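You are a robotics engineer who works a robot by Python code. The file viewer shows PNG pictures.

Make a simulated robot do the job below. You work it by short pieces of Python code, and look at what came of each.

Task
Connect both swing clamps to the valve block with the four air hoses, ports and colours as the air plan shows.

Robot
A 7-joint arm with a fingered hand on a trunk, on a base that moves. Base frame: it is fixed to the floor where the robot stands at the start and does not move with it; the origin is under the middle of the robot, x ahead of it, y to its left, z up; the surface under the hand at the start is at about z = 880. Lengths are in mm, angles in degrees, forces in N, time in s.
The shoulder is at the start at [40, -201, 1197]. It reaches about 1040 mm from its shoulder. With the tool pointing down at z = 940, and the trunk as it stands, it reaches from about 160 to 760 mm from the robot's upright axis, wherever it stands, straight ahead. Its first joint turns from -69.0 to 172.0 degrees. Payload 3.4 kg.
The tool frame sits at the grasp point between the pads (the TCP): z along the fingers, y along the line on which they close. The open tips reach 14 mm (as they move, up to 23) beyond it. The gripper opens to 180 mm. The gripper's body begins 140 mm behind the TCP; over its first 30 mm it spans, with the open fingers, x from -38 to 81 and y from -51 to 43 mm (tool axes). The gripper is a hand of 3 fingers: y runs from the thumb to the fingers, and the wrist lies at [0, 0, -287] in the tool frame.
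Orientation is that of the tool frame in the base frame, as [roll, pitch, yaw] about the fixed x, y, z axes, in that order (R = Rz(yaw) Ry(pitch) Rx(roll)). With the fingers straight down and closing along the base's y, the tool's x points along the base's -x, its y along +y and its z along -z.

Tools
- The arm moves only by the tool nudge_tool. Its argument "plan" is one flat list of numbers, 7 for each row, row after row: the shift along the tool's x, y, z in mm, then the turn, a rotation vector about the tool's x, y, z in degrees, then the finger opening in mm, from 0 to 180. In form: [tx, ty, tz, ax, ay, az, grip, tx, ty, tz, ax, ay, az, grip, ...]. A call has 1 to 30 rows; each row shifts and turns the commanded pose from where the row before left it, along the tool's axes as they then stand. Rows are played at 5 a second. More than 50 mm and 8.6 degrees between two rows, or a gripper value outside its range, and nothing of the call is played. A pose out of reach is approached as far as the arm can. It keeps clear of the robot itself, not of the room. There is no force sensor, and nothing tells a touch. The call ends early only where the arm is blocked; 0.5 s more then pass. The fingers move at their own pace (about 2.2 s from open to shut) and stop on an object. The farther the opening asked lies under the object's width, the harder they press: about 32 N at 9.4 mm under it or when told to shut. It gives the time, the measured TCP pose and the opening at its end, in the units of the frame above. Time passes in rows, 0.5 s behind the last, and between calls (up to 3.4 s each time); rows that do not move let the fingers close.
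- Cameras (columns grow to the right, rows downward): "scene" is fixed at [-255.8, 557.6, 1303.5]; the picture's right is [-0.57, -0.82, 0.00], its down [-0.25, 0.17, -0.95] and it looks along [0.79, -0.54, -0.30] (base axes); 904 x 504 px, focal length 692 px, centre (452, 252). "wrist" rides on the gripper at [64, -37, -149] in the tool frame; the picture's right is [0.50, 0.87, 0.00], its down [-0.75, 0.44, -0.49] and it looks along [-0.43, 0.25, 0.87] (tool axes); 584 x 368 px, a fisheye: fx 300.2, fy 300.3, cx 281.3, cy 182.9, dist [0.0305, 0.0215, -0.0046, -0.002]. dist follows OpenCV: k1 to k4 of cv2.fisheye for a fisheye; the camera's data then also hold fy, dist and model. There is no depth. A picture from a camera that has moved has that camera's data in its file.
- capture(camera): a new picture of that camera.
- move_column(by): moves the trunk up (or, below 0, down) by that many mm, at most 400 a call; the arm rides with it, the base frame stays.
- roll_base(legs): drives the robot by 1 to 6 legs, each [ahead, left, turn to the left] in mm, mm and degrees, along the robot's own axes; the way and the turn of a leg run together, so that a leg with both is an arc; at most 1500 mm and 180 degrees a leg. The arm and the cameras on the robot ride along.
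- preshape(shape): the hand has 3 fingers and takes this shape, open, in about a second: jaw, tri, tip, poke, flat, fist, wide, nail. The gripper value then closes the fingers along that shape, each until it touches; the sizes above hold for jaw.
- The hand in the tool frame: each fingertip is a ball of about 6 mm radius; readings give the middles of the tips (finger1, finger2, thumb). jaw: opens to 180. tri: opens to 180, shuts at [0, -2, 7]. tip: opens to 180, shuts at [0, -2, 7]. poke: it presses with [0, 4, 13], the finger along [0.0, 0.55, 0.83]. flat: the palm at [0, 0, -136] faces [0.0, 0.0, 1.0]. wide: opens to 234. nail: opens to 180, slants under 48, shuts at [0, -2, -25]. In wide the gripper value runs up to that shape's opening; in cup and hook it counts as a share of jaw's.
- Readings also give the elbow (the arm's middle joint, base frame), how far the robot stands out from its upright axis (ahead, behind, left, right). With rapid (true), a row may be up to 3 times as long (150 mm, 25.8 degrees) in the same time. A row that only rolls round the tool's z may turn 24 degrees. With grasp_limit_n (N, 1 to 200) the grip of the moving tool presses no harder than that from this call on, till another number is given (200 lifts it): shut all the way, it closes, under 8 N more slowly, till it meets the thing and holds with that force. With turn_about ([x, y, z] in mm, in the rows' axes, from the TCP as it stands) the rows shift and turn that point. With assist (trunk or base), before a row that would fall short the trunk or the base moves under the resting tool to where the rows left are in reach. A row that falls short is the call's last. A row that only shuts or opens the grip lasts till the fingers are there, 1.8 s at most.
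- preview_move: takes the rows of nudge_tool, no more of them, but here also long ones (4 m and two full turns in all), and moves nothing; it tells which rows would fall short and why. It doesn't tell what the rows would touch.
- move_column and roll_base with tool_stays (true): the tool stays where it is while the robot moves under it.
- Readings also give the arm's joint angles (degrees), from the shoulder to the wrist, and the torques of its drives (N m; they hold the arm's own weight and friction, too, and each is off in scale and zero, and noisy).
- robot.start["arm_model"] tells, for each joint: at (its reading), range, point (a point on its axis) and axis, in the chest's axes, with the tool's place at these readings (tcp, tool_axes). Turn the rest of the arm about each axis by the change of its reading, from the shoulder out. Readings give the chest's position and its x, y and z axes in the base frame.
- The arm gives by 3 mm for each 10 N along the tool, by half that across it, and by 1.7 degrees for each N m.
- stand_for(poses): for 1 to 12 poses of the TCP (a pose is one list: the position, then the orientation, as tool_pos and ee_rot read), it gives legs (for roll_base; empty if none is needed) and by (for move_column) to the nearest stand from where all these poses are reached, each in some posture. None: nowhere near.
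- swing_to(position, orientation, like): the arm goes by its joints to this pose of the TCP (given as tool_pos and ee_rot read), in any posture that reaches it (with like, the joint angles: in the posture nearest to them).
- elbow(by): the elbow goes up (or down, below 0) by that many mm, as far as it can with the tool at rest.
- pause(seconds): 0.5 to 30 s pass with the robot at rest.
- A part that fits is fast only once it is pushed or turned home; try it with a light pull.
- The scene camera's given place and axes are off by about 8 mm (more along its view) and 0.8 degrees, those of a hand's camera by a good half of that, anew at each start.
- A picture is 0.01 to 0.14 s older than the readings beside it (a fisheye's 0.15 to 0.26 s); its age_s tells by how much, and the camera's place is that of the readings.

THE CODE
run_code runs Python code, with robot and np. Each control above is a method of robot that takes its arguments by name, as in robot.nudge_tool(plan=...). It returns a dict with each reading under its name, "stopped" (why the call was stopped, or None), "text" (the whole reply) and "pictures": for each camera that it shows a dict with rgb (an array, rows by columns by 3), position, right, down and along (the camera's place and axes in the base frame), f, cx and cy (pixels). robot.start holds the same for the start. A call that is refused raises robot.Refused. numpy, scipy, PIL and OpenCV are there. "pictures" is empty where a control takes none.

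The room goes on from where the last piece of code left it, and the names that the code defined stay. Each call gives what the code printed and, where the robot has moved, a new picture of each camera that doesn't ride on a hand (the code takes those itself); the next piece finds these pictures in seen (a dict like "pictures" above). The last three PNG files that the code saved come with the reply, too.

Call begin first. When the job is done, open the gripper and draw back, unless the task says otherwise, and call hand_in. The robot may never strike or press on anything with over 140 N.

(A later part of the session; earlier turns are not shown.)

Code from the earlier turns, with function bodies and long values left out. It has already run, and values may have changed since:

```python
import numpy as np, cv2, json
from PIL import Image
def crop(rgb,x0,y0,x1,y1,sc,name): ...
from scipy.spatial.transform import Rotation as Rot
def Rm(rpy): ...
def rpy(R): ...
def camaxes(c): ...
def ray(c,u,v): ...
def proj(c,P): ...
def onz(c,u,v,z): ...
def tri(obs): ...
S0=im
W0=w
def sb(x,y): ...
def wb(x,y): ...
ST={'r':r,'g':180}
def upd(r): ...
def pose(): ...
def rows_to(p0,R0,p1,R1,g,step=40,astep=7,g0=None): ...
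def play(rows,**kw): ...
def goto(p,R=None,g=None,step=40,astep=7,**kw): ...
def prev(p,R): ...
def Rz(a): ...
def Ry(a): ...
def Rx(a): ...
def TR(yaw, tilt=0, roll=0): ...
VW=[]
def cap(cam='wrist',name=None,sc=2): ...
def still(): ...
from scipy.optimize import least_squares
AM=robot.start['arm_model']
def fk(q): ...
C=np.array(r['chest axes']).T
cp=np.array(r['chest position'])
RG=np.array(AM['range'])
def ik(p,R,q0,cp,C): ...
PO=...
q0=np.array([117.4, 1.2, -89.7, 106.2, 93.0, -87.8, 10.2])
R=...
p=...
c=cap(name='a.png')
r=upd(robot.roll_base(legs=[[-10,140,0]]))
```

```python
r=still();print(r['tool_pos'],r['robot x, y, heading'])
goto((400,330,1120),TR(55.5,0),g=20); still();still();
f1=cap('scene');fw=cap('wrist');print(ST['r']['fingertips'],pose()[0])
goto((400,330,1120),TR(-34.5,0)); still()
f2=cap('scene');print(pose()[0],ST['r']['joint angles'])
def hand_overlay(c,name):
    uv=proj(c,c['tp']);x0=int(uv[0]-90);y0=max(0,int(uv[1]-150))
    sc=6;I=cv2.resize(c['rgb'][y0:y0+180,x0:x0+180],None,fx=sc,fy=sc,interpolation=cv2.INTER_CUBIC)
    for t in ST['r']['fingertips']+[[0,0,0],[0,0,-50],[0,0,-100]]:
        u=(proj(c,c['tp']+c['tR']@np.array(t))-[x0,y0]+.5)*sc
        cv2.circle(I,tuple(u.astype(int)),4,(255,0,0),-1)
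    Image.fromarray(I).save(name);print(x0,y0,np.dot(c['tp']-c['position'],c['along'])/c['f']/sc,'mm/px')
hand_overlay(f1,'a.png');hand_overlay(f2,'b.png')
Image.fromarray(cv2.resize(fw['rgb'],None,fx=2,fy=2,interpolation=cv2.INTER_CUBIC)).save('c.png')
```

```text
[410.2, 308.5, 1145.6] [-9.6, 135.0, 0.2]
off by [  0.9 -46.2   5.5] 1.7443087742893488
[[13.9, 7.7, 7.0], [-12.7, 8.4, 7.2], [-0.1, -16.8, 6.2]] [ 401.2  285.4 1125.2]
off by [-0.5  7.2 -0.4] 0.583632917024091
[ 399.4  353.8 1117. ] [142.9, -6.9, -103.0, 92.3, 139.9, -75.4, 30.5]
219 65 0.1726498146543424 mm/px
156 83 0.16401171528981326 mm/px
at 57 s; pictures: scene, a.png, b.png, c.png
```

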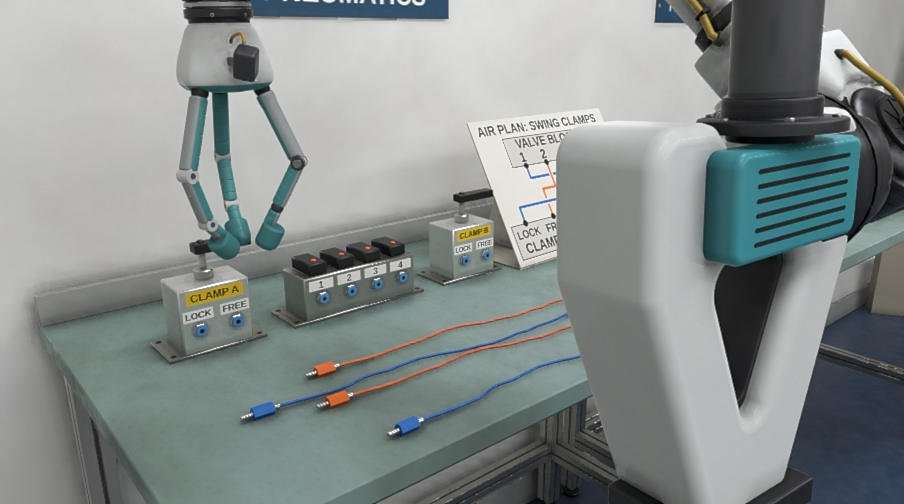

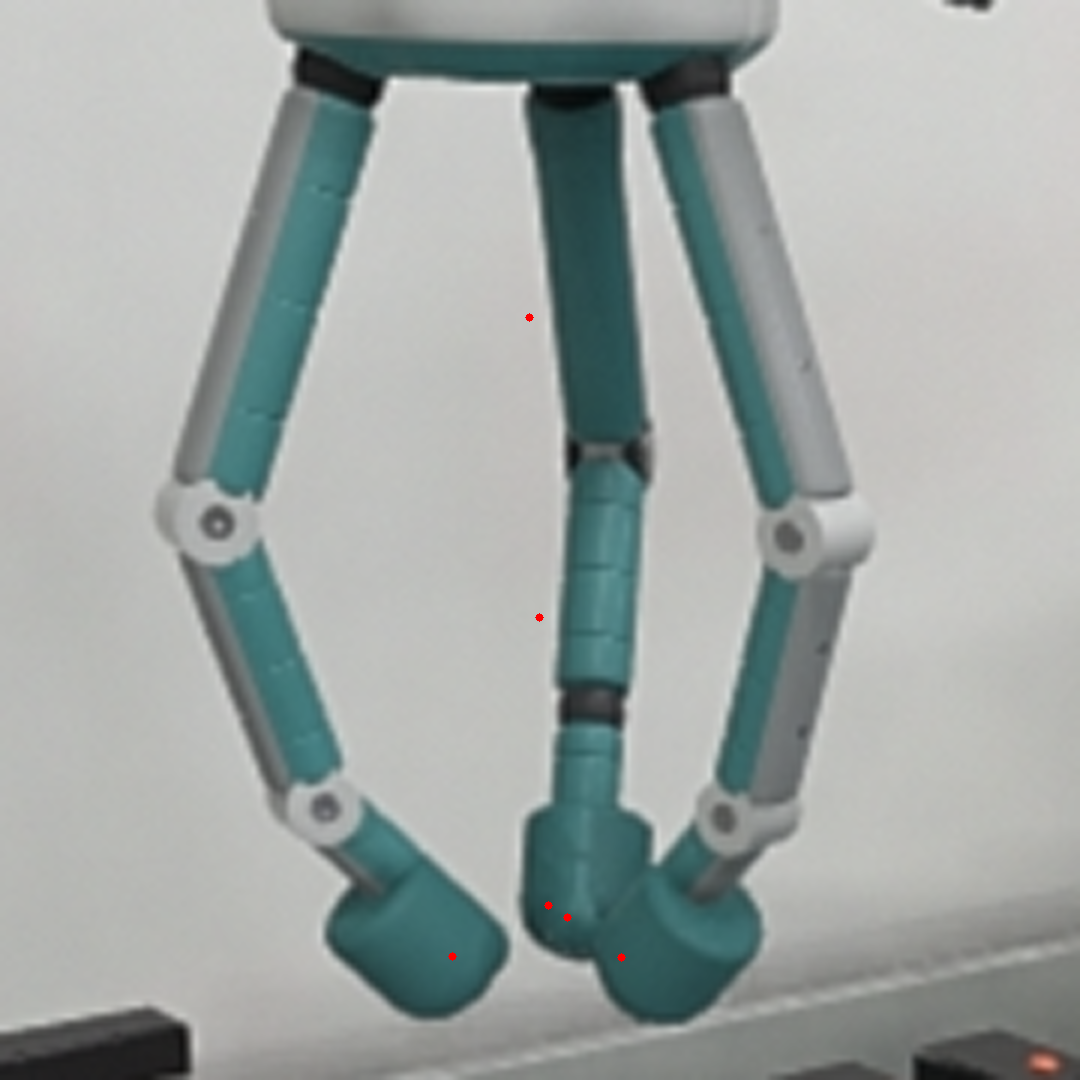

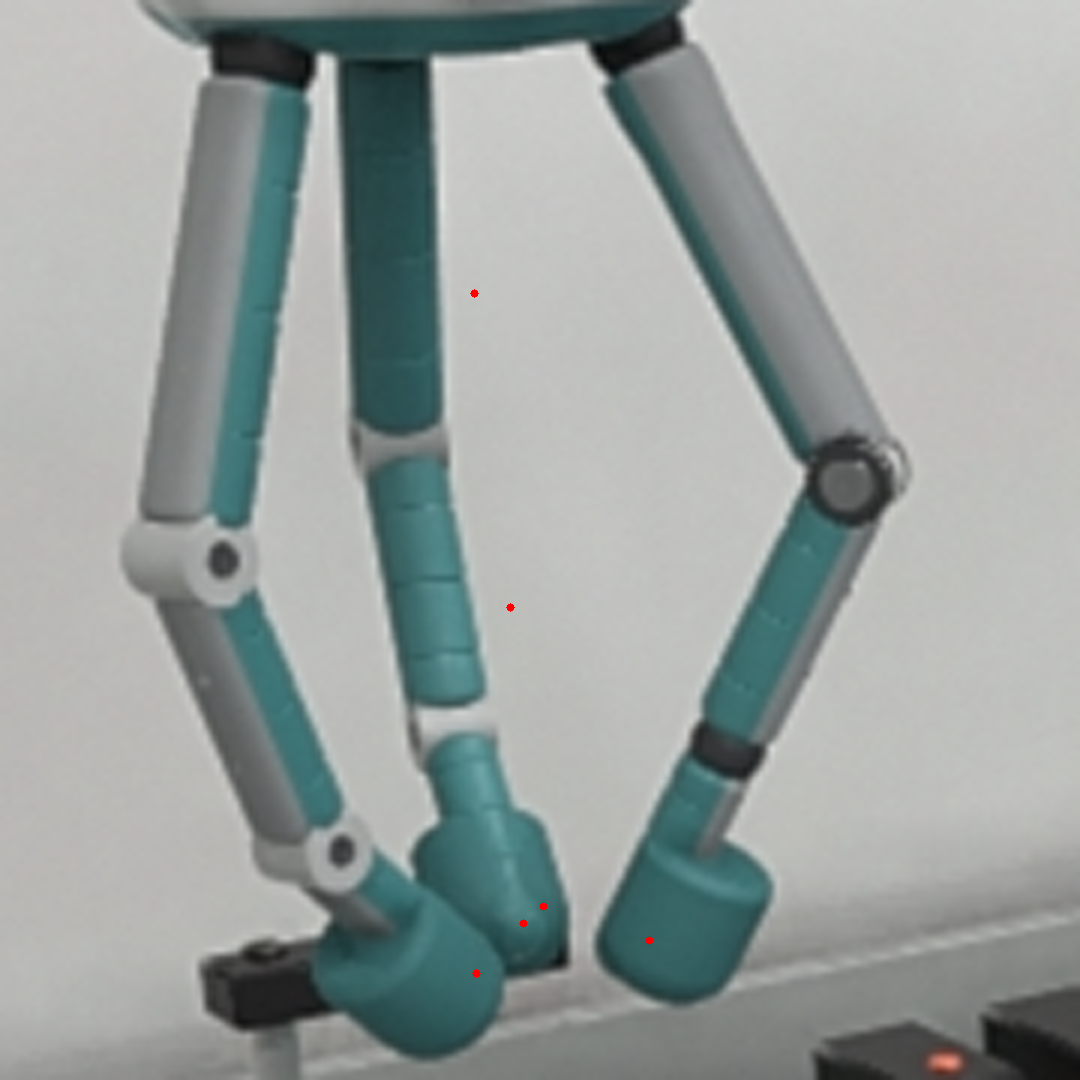

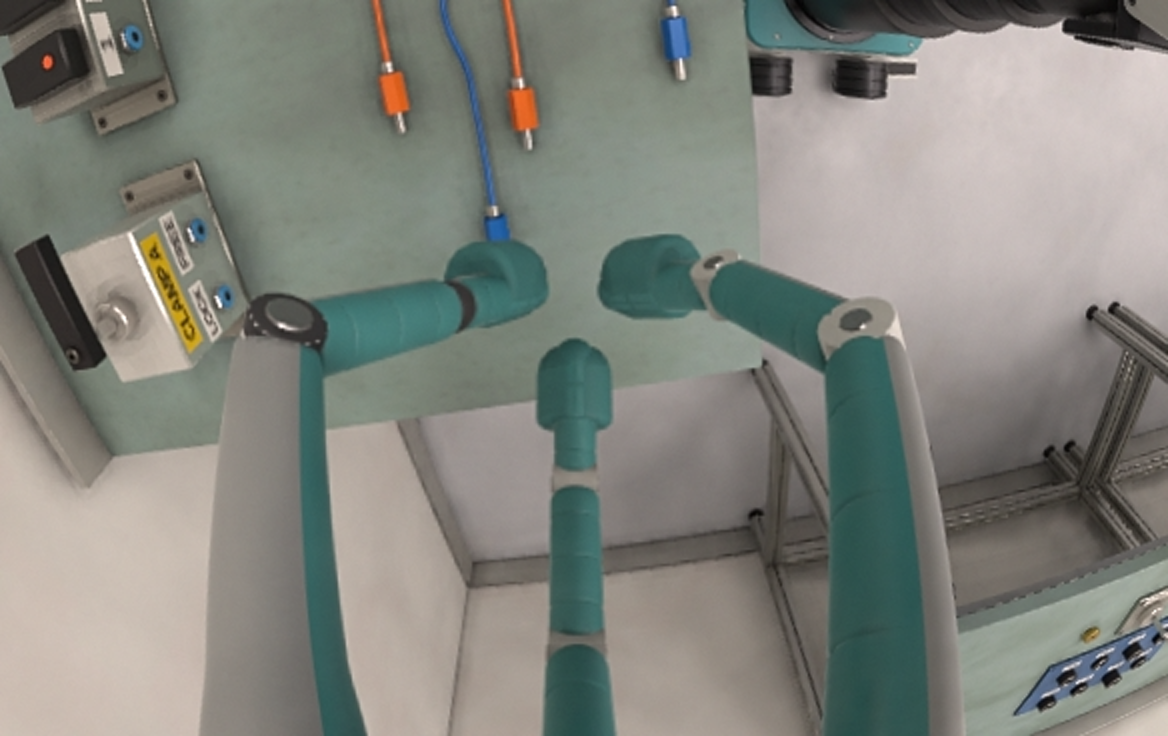

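```python
for i in range(8):
    r=upd(robot.pause(seconds=1));print(r['t'],r['tool_pos'],r['ee_rot'],r['chest position'],r['robot x, y, heading'])
```

```text
57.9 [399.2, 347.6, 1118.8] [-179.2, 0.6, 145.5] [14.5, 135.6, 1197.2] [-7.6, 135.3, 0.1]
58.9 [400.2, 345.8, 1118.5] [-179.5, 0.3, 145.5] [14.4, 130.9, 1196.6] [-7.7, 135.0, 0.1]
59.9 [400.3, 345.6, 1118.6] [-179.4, 0.4, 145.5] [14.4, 130.7, 1196.6] [-7.6, 135.2, 0.1]
60.9 [400.3, 345.8, 1118.5] [-179.4, 0.4, 145.5] [14.4, 130.9, 1196.6] [-7.6, 135.2, 0.1]
61.9 [400.3, 345.8, 1118.6] [-179.4, 0.4, 145.5] [14.4, 130.9, 1196.6] [-7.7, 135.1, 0.1]
62.9 [400.3, 345.8, 1118.6] [-179.5, 0.4, 145.5] [14.4, 130.9, 1196.6] [-7.7, 135.2, 0.1]
63.9 [400.3, 345.8, 1118.6] [-179.5, 0.4, 145.5] [14.4, 130.9, 1196.6] [-7.7, 135.2, 0.1]
64.9 [400.3, 345.8, 1118.6] [-179.5, 0.4, 145.5] [14.4, 130.9, 1196.6] [-7.7, 135.2, 0.1]
at 65 s; pictures: scene
```

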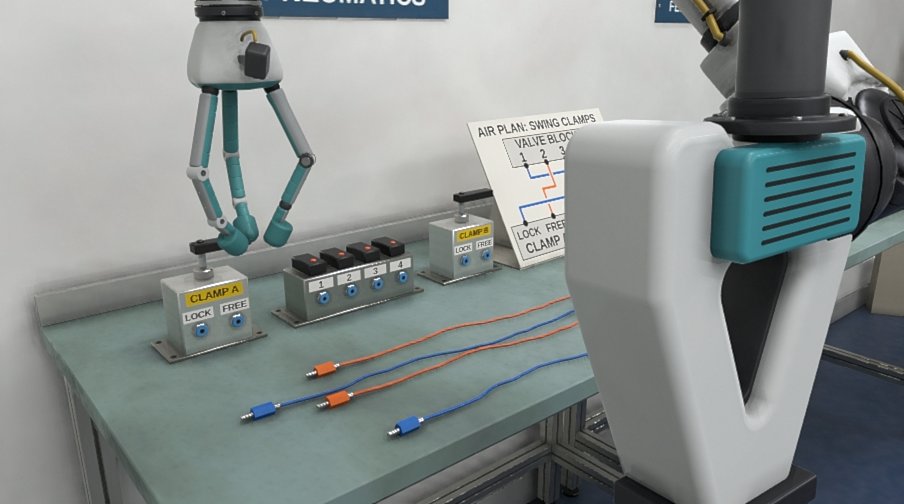

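```python
def settle(maxn=8):
    p=pose()[0]
    for i in range(maxn):
        r=upd(robot.pause(seconds=0.7)); q=pose()[0]
        if np.linalg.norm(q-p)<0.35: break
        p=q
    return r
def mv(p,R=None,g=None,step=20,astep=5,fix=1,**kw):
    p0,R0=pose()
    if R is None: R=R0
    if g is None: g=ST['g']
    ST['g']=g; p=np.array(p,float)
    r=play(rows_to(p0,R0,p,R,g,step,astep),**kw); st=r['stopped']; settle()
    for i in range(fix):
        p1,R1=pose()
        if st is None and (np.linalg.norm(p1-p)>0.7 or np.degrees(Rot.from_matrix(R1.T@R).magnitude())>0.4) and np.linalg.norm(p1-p)<15:
            play(rows_to(p1,R1,p,R,g,step,astep),**kw); settle()
    p1,R1=pose();a=np.degrees(Rot.from_matrix(R1.T@R).magnitude())
    if np.linalg.norm(p1-p)>1.5 or a>1: print('off by',p1-p,round(a,1))
    return ST['r']
VW.clear()
mv((480,260,1000),TR(5,0),g=90); c=cap(); print(ST['r']['joint angles'])
mv((505,235,925),TR(5,0),g=90); c=cap(name='a.png')
mv((505,235,925),TR(95,0),g=90); c=cap(name='b.png'); print(ST['r']['joint angles'])
mv((505,250,945),TR(150,20),g=90); c=cap(name='c.png'); print(ST['r']['joint angles'])
```

```text
[127.1, 4.6, -109.9, 102.8, 120.6, -69.0, -8.4]
[113.6, 9.5, -107.7, 103.9, 105.9, -72.3, -96.1]
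off by [-0.4 -1.8 -2.3] 0.4
[100.9, 12.2, -93.8, 89.0, 116.0, -82.8, -165.2]
at 85 s; pictures: scene, a.png, b.png, c.png
```

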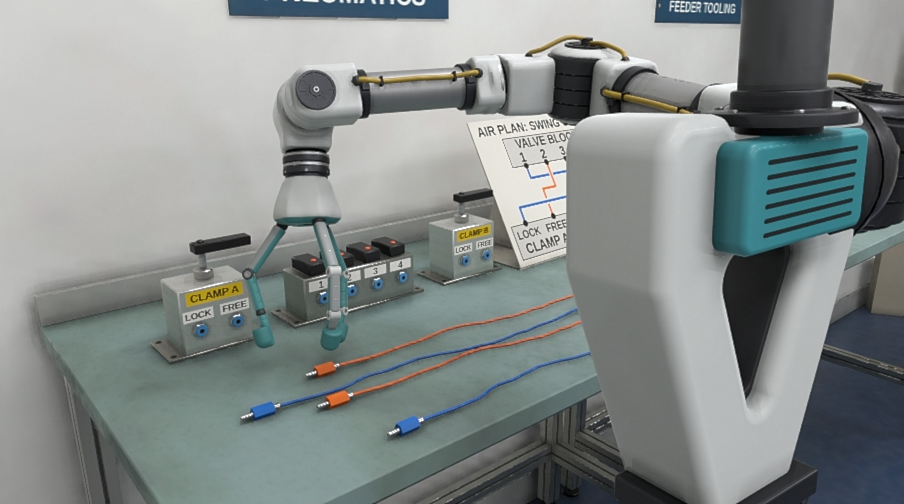

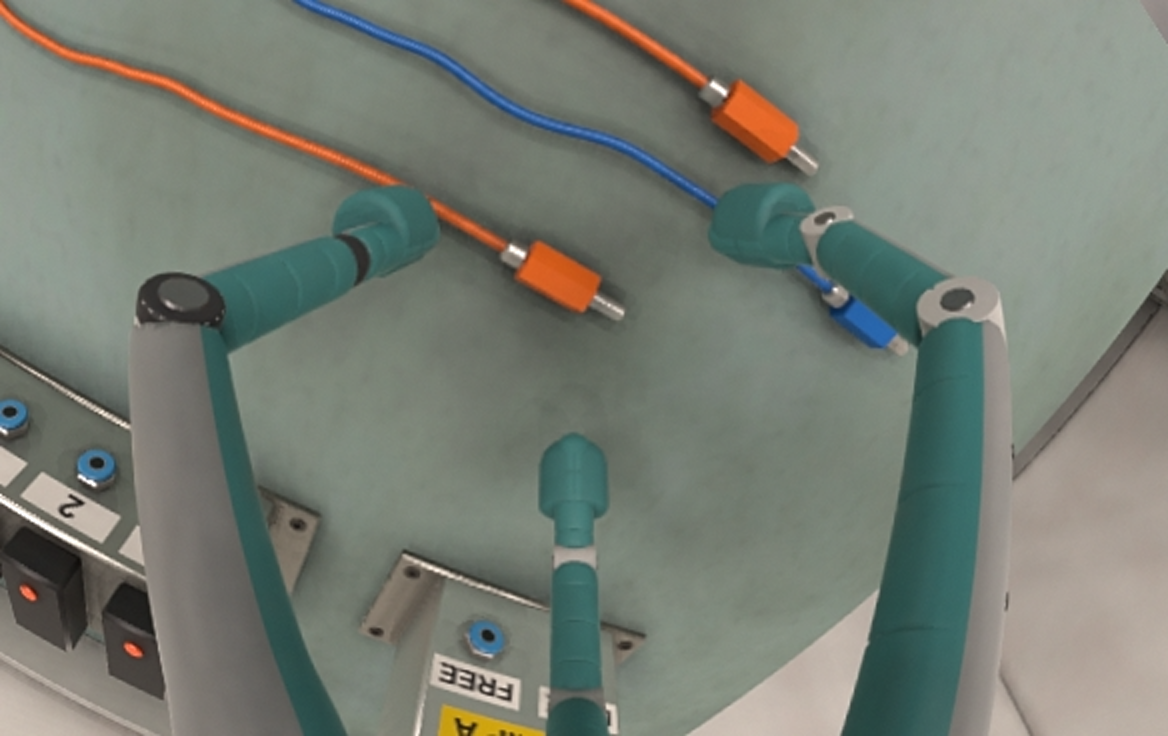

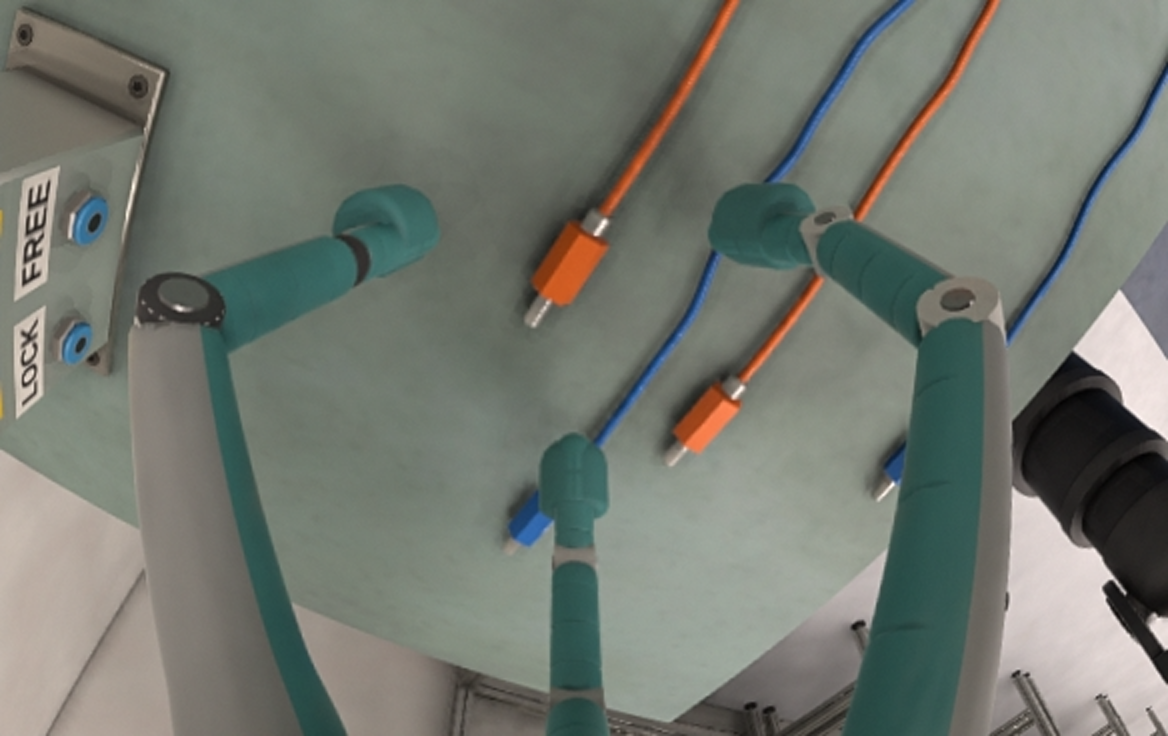

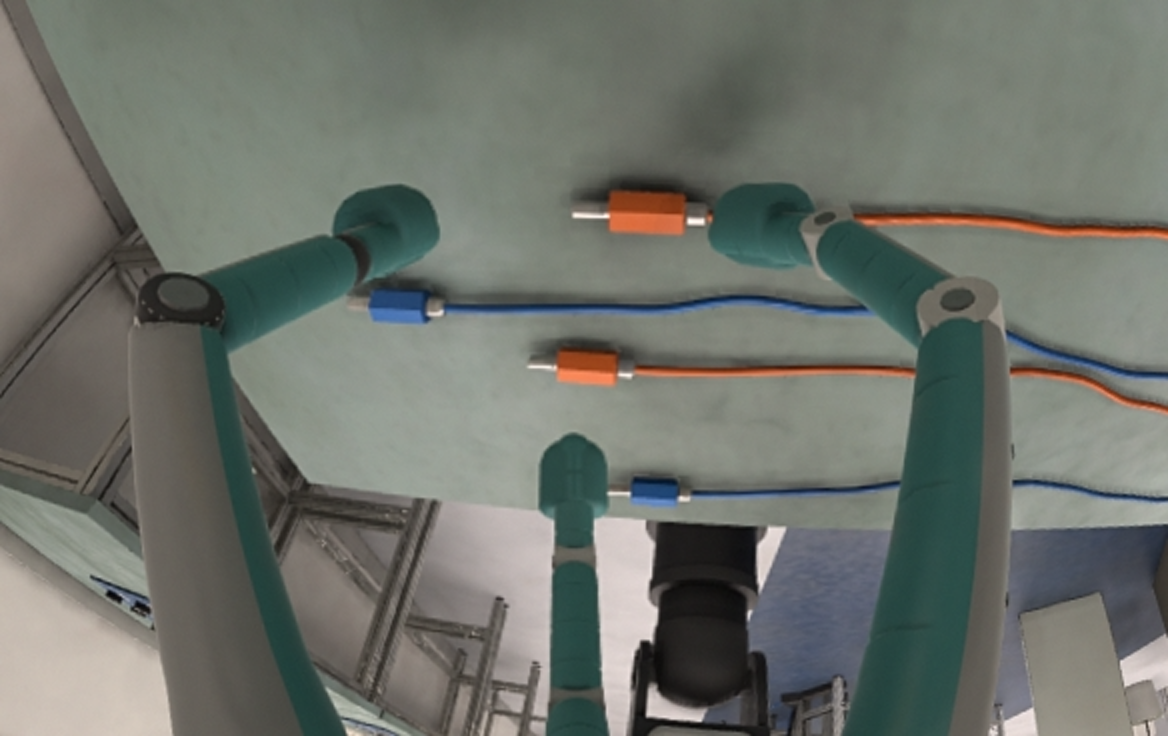

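```python
mv((505,250,990),TR(60,10),g=120,fix=0)
L=[((520,300,975),TR(0,35)),((520,330,975),TR(-45,25)),((530,150,975),TR(-50,25)),((530,130,975),TR(0,40)),((530,120,975),TR(45,20)),((530,20,985),TR(90,0)),((540,20,975),TR(-20,35)),((550,-120,975),TR(-40,25)),((550,-130,975),TR(5,35)),((550,-130,975),TR(60,10))]
ii=[]
for p,R in L:
    mv(p,R,fix=0);c=cap();ii.append(c['i']);print(c['i'],ST['r']['joint angles'])
def sheet(ii,name,cols=2):
    I=[VW[i]['rgb'] for i in ii]
    while len(I)%cols: I.append(I[0]*0)
    Image.fromarray(np.vstack([np.hstack(I[k:k+cols]) for k in range(0,len(I),cols)])).save(name)
sheet(ii[:6],'a.png');sheet(ii[6:],'b.png')
```

```text
off by [-1.2  0.9  0.3] 0.3
4 [125.8, -3.3, -117.3, 118.6, 73.6, -68.2, 35.6]
off by [ 0.  -1.9 -0.5] 0.2
5 [120.1, -16.7, -110.1, 87.4, 102.4, -85.2, 52.5]
off by [1.8 0.8 0.6] 0.1
6 [125.4, 5.7, -116.8, 112.0, 98.9, -80.2, 57.3]
off by [-1.6  1.5  0.3] 0.2
7 [127.9, 19.6, -130.2, 139.3, 52.4, -68.8, 38.7]
off by [-0.2 -1.7  0.3] 0.3
8 [129.7, 33.2, -124.4, 127.6, 92.1, -47.9, -45.0]
off by [-1.7 -0.2 -2.2] 0.4
9 [127.3, 34.3, -119.3, 115.0, 111.6, -71.5, -109.8]
off by [ 1.1 -0.6  1.1] 0.4
10 [122.5, 34.1, -122.1, 138.5, 63.9, -81.7, 36.0]
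off by [0.7 1.3 0.9] 0.3
11 [126.2, 49.2, -123.9, 131.3, 77.2, -82.3, 29.9]
off by [-2.2 -0.3  0.1] 0.3
12 [115.0, 73.6, -119.9, 141.3, 52.8, -65.5, -18.0]
13 [120.8, 59.5, -115.0, 115.6, 102.9, -73.8, -97.8]
at 131 s; pictures: scene, a.png, b.png
```

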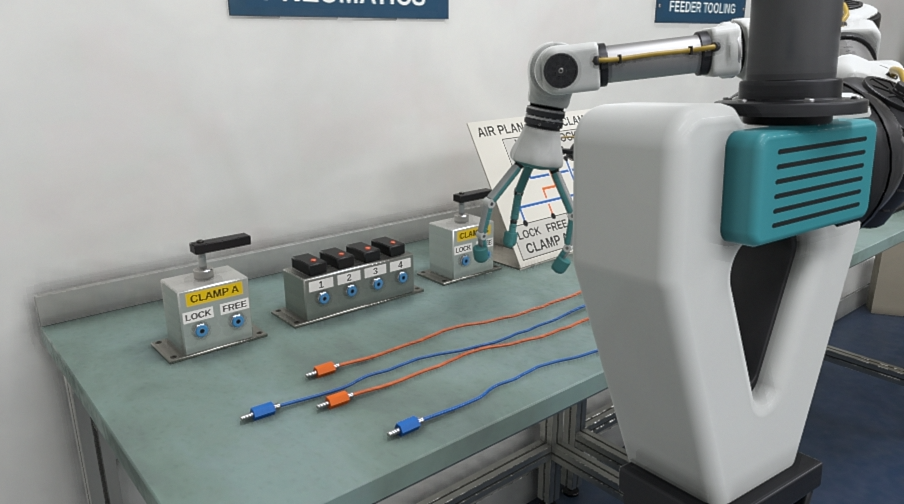

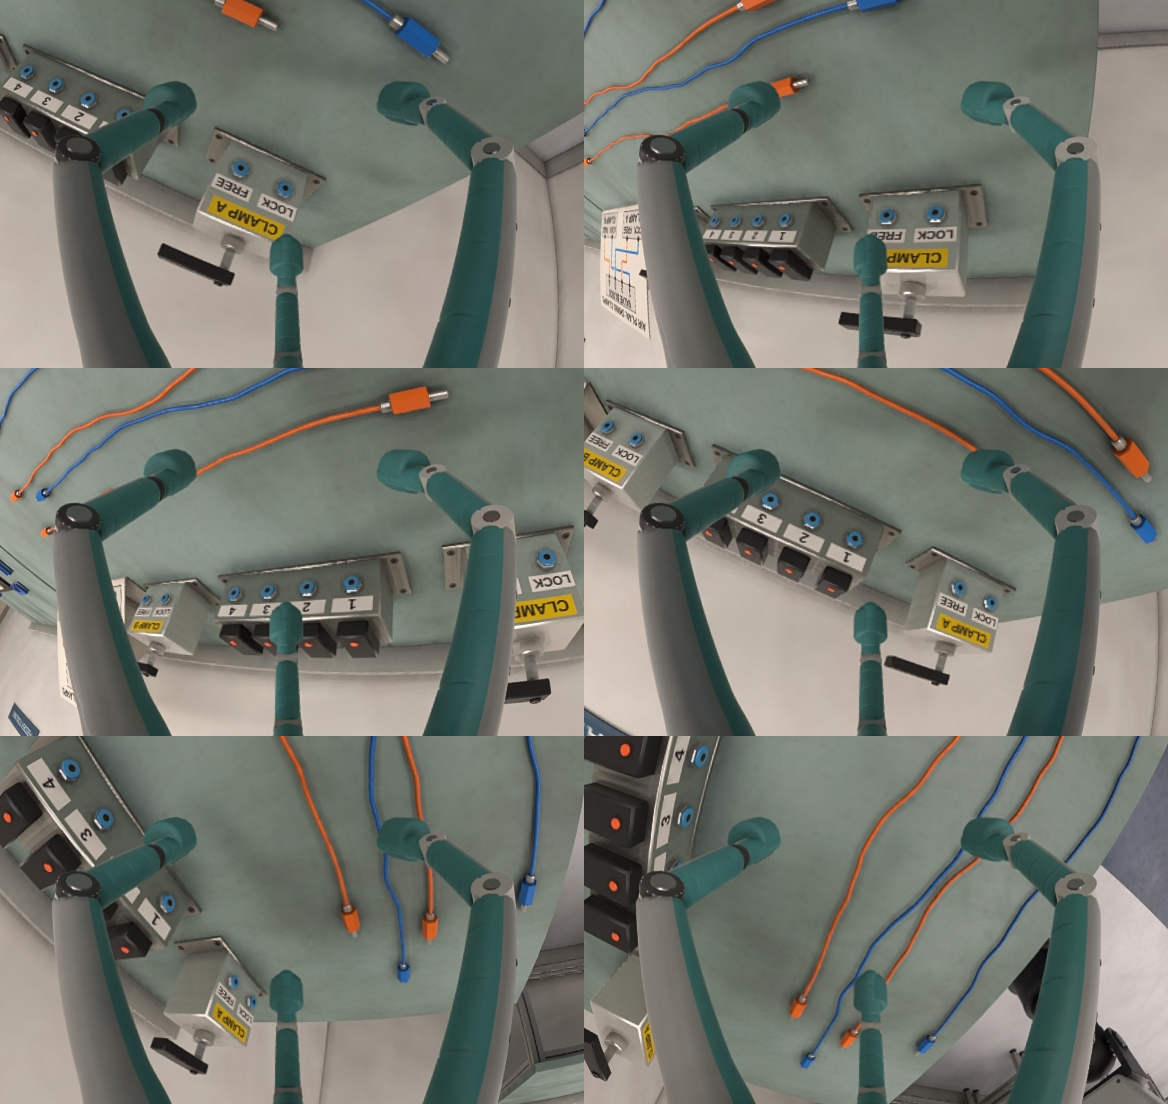

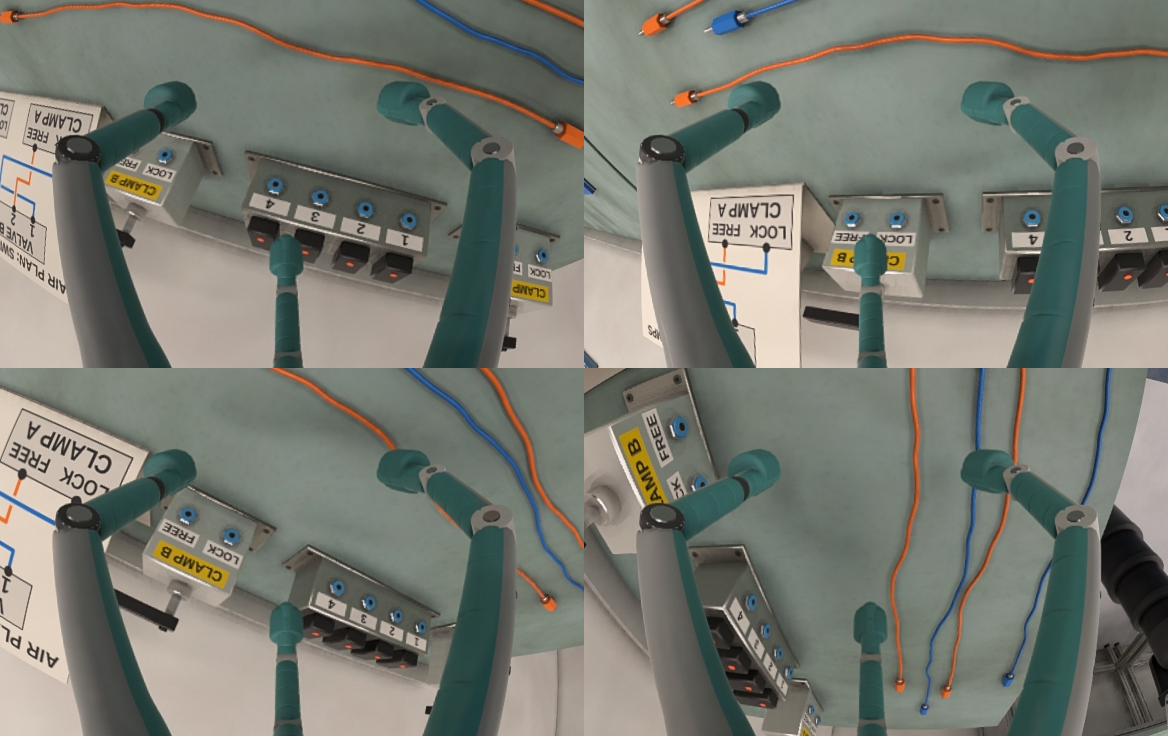

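```python
from scipy import ndimage as ndi
PN=['AL','AF','1','2','3','4','BL','BF']
P0={'AL':[649.4,347.5,921],'AF':[653.1,296.8,921],'1':[664.6,160.3,922],'2':[669.9,110.9,922],'3':[675.5,61,922],'4':[681.3,11.8,922],'BL':[689.7,-120.3,923],'BF':[696.8,-173.8,922]}
def bore(c,uv,rad=9):
    H,W=c['rgb'].shape[:2];u,v=int(round(uv[0])),int(round(uv[1]));h=22
    if u<8 or v<8 or u>W-8 or v>H-8: return None
    I=cv2.copyMakeBorder(c['rgb'],h,h,h,h,cv2.BORDER_REPLICATE)[v:v+2*h+1,u:u+2*h+1].astype(np.float32)
    s=4;J=cv2.resize(I,None,fx=s,fy=s,interpolation=cv2.INTER_CUBIC)
    bl=(J[...,2]-J[...,0]>45)&(J[...,2]-J[...,1]>8)
    f=ndi.binary_fill_holes(bl)&~bl
    lab,n=ndi.label(f);best=None
    for k in range(1,n+1):
        m=lab==k
        if m.sum()<25: continue
        m2=ndi.binary_dilation(m,iterations=3)
        ring=ndi.binary_dilation(m,iterations=6)&~m2
        b=np.median(J[...,2][ring]);wt=np.clip(b*0.85-J[...,2],0,None)*m2
        if wt.sum()<=0: continue
        y,x=ndi.center_of_mass(wt);x=(x+.5)/s-.5-h+u;y=(y+.5)/s-.5-h+v
        d=np.hypot(x-uv[0],y-uv[1])
        if d<rad and (best is None or d<best[2]): best=(x,y,d)
    return best and best[:2]
OB=[]
for c in VW:
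    for n in PN:
        b=bore(c,proj(c,P0[n]))
        if b: OB.append((c['i'],n,*b))
print(len(OB),{n:sum(o[1]==n for o in OB) for n in PN})
# nominal mount
Ms=[(c['tR'].T@(c['position']-c['tp']),camaxes(c)@c['tR']) for c in VW]
print(np.mean([m[0] for m in Ms],0),np.std([m[0] for m in Ms],0))
MP=np.mean([m[0] for m in Ms],0);MA=np.mean([m[1] for m in Ms],0);u_,_,v_=np.linalg.svd(MA);MA=u_@v_
def wcam(c,x):
    d=dict(c);A=(Rot.from_rotvec(x[3:6],degrees=True).as_matrix()@MA)@c['tR'].T
    d['position']=c['tp']+c['tR']@(MP+x[:3]);d['right'],d['down'],d['along']=A
    return d
def res(x):
    cs={i:wcam(VW[i],x) for i in set(o[0] for o in OB)};P=x[6:].reshape(-1,3)
    return np.concatenate([proj(cs[i],P[PN.index(n)])-[u,v] for i,n,u,v in OB])
x0=np.r_[np.zeros(6),np.array([P0[n] for n in PN]).ravel()]
s=least_squares(res,x0,loss='soft_l1',f_scale=0.5);X=s.x
np.set_printoptions(precision=2)
print(X[:6]);print(X[6:].reshape(-1,3));e=res(X).reshape(-1,2);print('rms',np.sqrt((e**2).mean()))
for i in sorted(set(o[0] for o in OB)):
    k=[j for j,o in enumerate(OB) if o[0]==i];print(i,len(k),e[k].mean(0),e[k].std(0))
```

```text
40 {'AL': 6, 'AF': 5, '1': 4, '2': 7, '3': 7, '4': 6, 'BL': 3, 'BF': 2}
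[  63.1  -36.9 -150. ] [0.8 1.1 0.7]
[ 1.04 -2.75 -3.2   0.36  0.07 -0.04]
[[ 650.51  345.53  918.41]
 [ 654.77  294.02  918.82]
 [ 668.17  155.69  917.96]
 [ 672.54  106.19  918.2 ]
 [ 677.35   56.09  917.97]
 [ 681.79    6.37  918.07]
 [ 696.33 -132.68  917.46]
 [ 699.47 -183.96  917.95]]
rms 0.30875063888035664
0 3 [ 0.21 -0.29] [0.28 0.08]
1 2 [-0.28 -0.09] [0.13 0.11]
2 1 [0.13 0.03] [0. 0.]
4 5 [-0.11 -0.26] [0.05 0.08]
5 2 [0.27 0.34] [0.   0.04]
6 5 [0.09 0.32] [0.13 0.13]
7 6 [-0.12  0.07] [0.17 0.21]
8 3 [0.02 0.12] [0.02 0.18]
10 5 [0.41 0.09] [0.12 0.06]
11 4 [-0.18 -0.79] [0.2 0.2]
12 4 [-0.26  0.2 ] [0.11 0.13]
at 131 s; pictures: none, as the robot has not moved
```

```python
for m,c in zip(Ms,VW): print(c['i'],m[0],Rot.from_matrix(m[1]@MA.T).as_rotvec(degrees=True))
def wcam2(c,x):
    d=dict(c);A0=camaxes(c);A=Rot.from_rotvec(x[3:6],degrees=True).as_matrix()@A0
    d['position']=np.array(c['position'])+A0.T@(MA@x[:3]);d['right'],d['down'],d['along']=A
    return d
def res2(x):
    cs={i:wcam2(VW[i],x) for i in set(o[0] for o in OB)};P=x[6:].reshape(-1,3)
    return np.concatenate([proj(cs[i],P[PN.index(n)])-[u,v] for i,n,u,v in OB])
s=least_squares(res2,x0,loss='soft_l1',f_scale=0.5);X2=s.x
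print(X2[:6]);print(X2[6:].reshape(-1,3));e=res2(X2).reshape(-1,2);print('rms',np.sqrt((e**2).mean()))
for i in sorted(set(o[0] for o in OB)):
    k=[j for j,o in enumerate(OB) if o[0]==i];print(i,len(k),e[k].mean(0),e[k].std(0))
print(robot.capture(camera='wrist')['text'])
```

```text
0 [  63.8   -37.47 -150.11] [-0.02 -0.01 -0.03]
1 [  63.6   -36.7  -150.72] [-0.01  0.04  0.03]
2 [  64.18  -37.57 -149.69] [0.03 0.08 0.01]
3 [  63.15  -38.66 -150.48] [-0.04  0.16 -0.  ]
4 [  62.14  -36.53 -149.83] [-0.11 -0.02 -0.07]
5 [  64.48  -34.83 -150.44] [-0.04 -0.02  0.11]
6 [  63.22  -37.26 -150.9 ] [ 0.21 -0.04  0.01]
7 [  62.96  -36.67 -150.09] [ 0.08 -0.02 -0.02]
8 [  62.29  -36.53 -149.72] [-0.   -0.    0.03]
9 [  61.61  -38.21 -151.51] [-0.1  -0.01  0.04]
10 [  62.04  -35.42 -148.98] [-0.06  0.04 -0.16]
11 [  63.98  -36.96 -148.76] [-0.   -0.03  0.01]
12 [  62.46  -35.33 -149.52] [-0.08 -0.02 -0.01]
13 [  63.32  -38.68 -149.85] [ 0.15 -0.15  0.04]
[ 0.87 -2.26 -4.3   0.33  0.25 -0.09]
[[ 652.86  346.56  918.25]
 [ 656.4   294.63  918.91]
 [ 668.28  155.57  919.84]
 [ 672.65  105.77  919.56]
 [ 676.58   56.01  919.84]
 [ 681.21    6.39  919.55]
 [ 694.49 -132.    918.77]
 [ 696.34 -182.89  919.94]]
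rms 0.44015679334078844
0 3 [0.87 0.68] [0.34 0.11]
1 2 [ 0.01 -0.41] [0.29 0.06]
2 1 [-0.08  0.11] [0. 0.]
4 5 [0.06 0.16] [0.39 0.17]
5 2 [-0.72  0.84] [0.07 0.1 ]
6 5 [ 0.07 -0.54] [0.09 0.14]
7 6 [-0.36 -0.24] [0.25 0.28]
8 3 [ 0.07 -0.32] [0.18 0.12]
10 5 [ 0.36 -0.08] [0.32 0.14]
11 4 [0.07 0.37] [0.04 0.4 ]
12 4 [-0.27  0.33] [0.08 0.12]
taken
at 131 s; pictures: none, as the robot has not moved
```

```python
def wc(c,x=None):
    if c.get('model')!='fisheye': return c
    if x is None: x=XC
    a=wcam(c,x);b=wcam2(c,x);d=dict(c);d['position']=(a['position']+b['position'])/2
    A=camaxes(a)+camaxes(b);u,_,v=np.linalg.svd(A);d['right'],d['down'],d['along']=u@v
    return d
XC=(X[:6]+X2[:6])/2
PP={n:(X[6:].reshape(-1,3)[i]+X2[6:].reshape(-1,3)[i])/2 for i,n in enumerate(PN)}
def rect(c,O,ex,ey,w,h,res):
    xs=(np.arange(int(w/res))+.5)*res-w/2;ys=(np.arange(int(h/res))+.5)*res-h/2
    G=np.array(O)+xs[None,:,None]*np.array(ex)+ys[:,None,None]*np.array(ey)
    uv=proj(c,G.reshape(-1,3)).reshape(len(ys),len(xs),2).astype(np.float32)
    return cv2.remap(c['rgb'],uv[...,0],uv[...,1],cv2.INTER_CUBIC)
YAW=5.2
ax=Rz(YAW)@[1,0,0];ay=Rz(YAW)@[0,1,0];az=np.array([0,0,1.])
rows=[]
for c in VW:
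    rows.append(np.hstack([rect(wc(c),PP[n],-ay,-az,30,30,0.3) for n in PN]))
Image.fromarray(np.vstack(rows)).save('a.png')
```

```text
at 131 s; pictures: a.png
```

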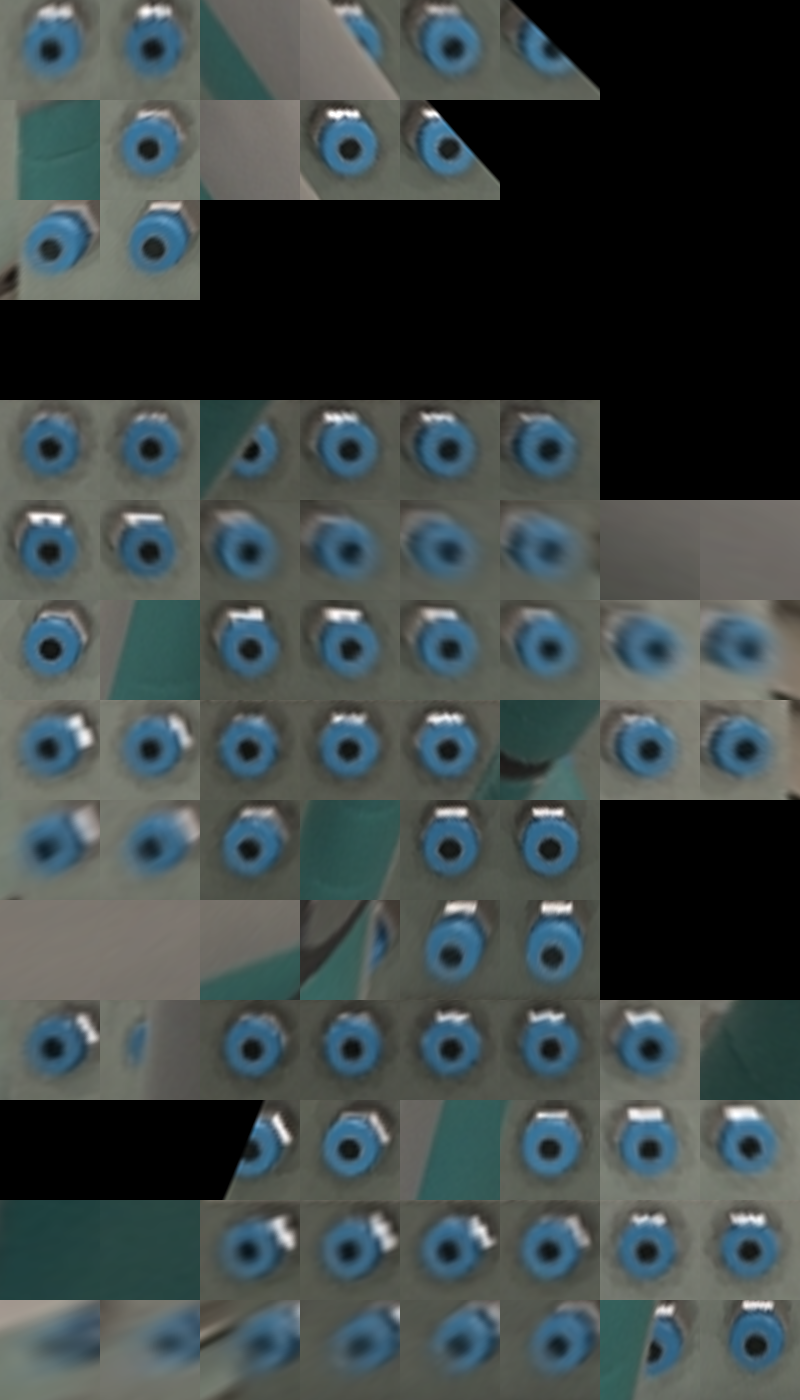

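```python
def bore2(c,P,srch=3.0):
    cc=wc(c);uv=proj(cc,P);H,W=c['rgb'].shape[:2]
    if not(10<uv[0]<W-10 and 10<uv[1]<H-10): return None
    res=0.25;I=rect(cc,P,-ay,-az,24,24,res).astype(np.float32);B=I[...,2]
    g=ndi.gaussian_filter(B,4);n=B.shape[0];yy,xx=(np.mgrid[:n,:n]+.5)*res-12
    k=np.argmin(np.where(np.hypot(xx,yy)<srch,g,1e9));cx,cy=xx.flat[k],yy.flat[k]
    for it in range(4):
        rr=np.hypot(xx-cx,yy-cy);ring=(rr>4.7)&(rr<6);b=np.median(B[ring])
        wt=np.clip(0.8*b-B,0,None)*(rr<4.7)
        if wt.sum()<=0: return None
        cx,cy=(wt*xx).sum()/wt.sum(),(wt*yy).sum()/wt.sum()
    blue=((I[...,2]-I[...,0])>35)&((I[...,2]-I[...,1])>5)
    if blue[ring].mean()<0.93 or B[rr<1.5].mean()>0.55*b: return None
    return proj(cc,P-cx*ay-cy*az)
OB=[]
for c in VW:
    for n in PN:
        b=bore2(c,PP[n])
        if b is not None: OB.append((c['i'],n,*b))
print(len(OB),{n:sum(o[1]==n for o in OB) for n in PN})
def BA(OB):
    ids=sorted(set(o[0] for o in OB))
    def res3(x):
        P=x[6:30].reshape(-1,3);D=x[30:].reshape(-1,6);out=[]
        for k,i in enumerate(ids):
            d=wc(VW[i],x[:6]);d['position']=d['position']+D[k,:3]
            d['right'],d['down'],d['along']=camaxes(d)@Rot.from_rotvec(D[k,3:],degrees=True).as_matrix()
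            o=[o for o in OB if o[0]==i]
            out.append(((np.atleast_2d(proj(d,[P[PN.index(a[1])] for a in o]))-[a[2:] for a in o])/0.15).ravel())
        return np.concatenate(out+[(D[:,:3]/0.5).ravel(),(D[:,3:]/0.06).ravel(),x[:3]/4,x[3:6]/0.5])
    s=least_squares(res3,np.r_[XC,np.array([PP[n] for n in PN]).ravel(),np.zeros(6*len(ids))],loss='soft_l1')
    cov=np.linalg.inv(s.jac.T@s.jac)
    return s,np.sqrt(np.diag(cov))
s,sd=BA(OB);print(s.x[:6],sd[:6]);print(np.c_[s.x[6:30].reshape(-1,3),sd[6:30].reshape(-1,3)]);print(np.sqrt((s.fun[:2*len(OB)]**2).mean())*.15,s.x[30:].reshape(-1,6).std(0))
XC=s.x[:6];PP={n:s.x[6:30].reshape(-1,3)[i] for i,n in enumerate(PN)}
for a,b in zip(PN[:-1],PN[1:]):
    d=PP[a]-PP[b];print(a,b,round(np.linalg.norm(d),2),round(np.degrees(np.arctan2(-d[0],d[1])),2))
```

```text
52 {'AL': 7, 'AF': 7, '1': 6, '2': 8, '3': 8, '4': 8, 'BL': 4, 'BF': 4}
[-0.11 -2.81 -4.9   0.29  0.08 -0.05] [0.4  0.42 0.83 0.06 0.07 0.07]
[[ 651.04  345.98  919.98    0.5     0.45    0.94]
 [ 655.76  294.2   919.95    0.45    0.41    0.93]
 [ 668.4   155.73  919.85    0.39    0.41    0.88]
 [ 672.9   105.95  919.85    0.38    0.42    0.87]
 [ 677.46   56.1   919.77    0.39    0.42    0.87]
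 [ 682.02    6.34  919.71    0.42    0.41    0.87]
 [ 694.72 -132.12  919.57    0.63    0.46    0.93]
 [ 699.32 -183.88  919.62    0.65    0.48    0.96]]
0.026245626936562464 [0.38 0.22 0.24 0.02 0.02 0.02]
AL AF 51.99 5.21
AF 1 139.05 5.21
1 2 49.98 5.18
2 3 50.05 5.23
3 4 49.97 5.23
4 BL 139.05 5.24
BL BF 51.96 5.08
at 131 s; pictures: none, as the robot has not moved
```

```python
YAW=5.21;ax=Rz(YAW)@[1,0,0];ay=Rz(YAW)@[0,1,0]
O=np.mean([PP[n] for n in PN],0)
offs=np.array([0,52,191,241,291,341,480,532.]);offs-=offs.mean()
PP={n:O-ay*o for n,o in zip(PN,offs)};print(PP)
def grid(I,w,h,res,stepmm=10):
    I=I.copy()
    for x in np.arange(-(w//2//stepmm)*stepmm,w/2,stepmm):
        u=int((x+w/2)/res);cv2.line(I,(u,0),(u,8 if x else 20),(255,255,0),1);cv2.line(I,(u,I.shape[0]),(u,I.shape[0]-(8 if x else 20)),(255,255,0),1)
    for y in np.arange(-(h//2//stepmm)*stepmm,h/2,stepmm):
        v=int((y+h/2)/res);cv2.line(I,(0,v),(8 if y else 20,v),(255,255,0),1);cv2.line(I,(I.shape[1],v),(I.shape[1]-(8 if y else 20),v),(255,255,0),1)
    return I
Is=[grid(rect(wc(VW[i]),(505,235,887.5),ay,ax,70,40,0.125),70,40,0.125) for i in (1,2,3,6,0,7)]
Image.fromarray(np.vstack([np.hstack(Is[k:k+2]) for k in (0,2,4)])).save('a.png')
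# face planes
Is=[]
for d in (6,10):
    Is.append(np.hstack([grid(rect(wc(VW[i]),(PP['AL']+PP['AF'])/2+ax*d+az*10,-ay,-az,130,120,0.33),130,120,.33) for i in (4,5,2)]))
Image.fromarray(np.vstack(Is)).save('b.png')
Is=[]
for d in (6,10):
    Is.append(np.hstack([grid(rect(wc(VW[i]),(PP['3']+PP['4'])/2+ax*d+az*10,-ay,-az,130,120,0.33),130,120,.33) for i in (10,8,9)]))
Image.fromarray(np.vstack(Is)).save('c.png')
```

```text
{'AL': array([651.05, 345.94, 919.79]), 'AF': array([655.77, 294.15, 919.79]), '1': array([668.39, 155.73, 919.79]), '2': array([672.93, 105.94, 919.79]), '3': array([677.47,  56.14, 919.79]), '4': array([682.01,   6.35, 919.79]), 'BL': array([ 694.63, -132.08,  919.79]), 'BF': array([ 699.36, -183.86,  919.79])}
at 131 s; pictures: a.png, b.png, c.png
```

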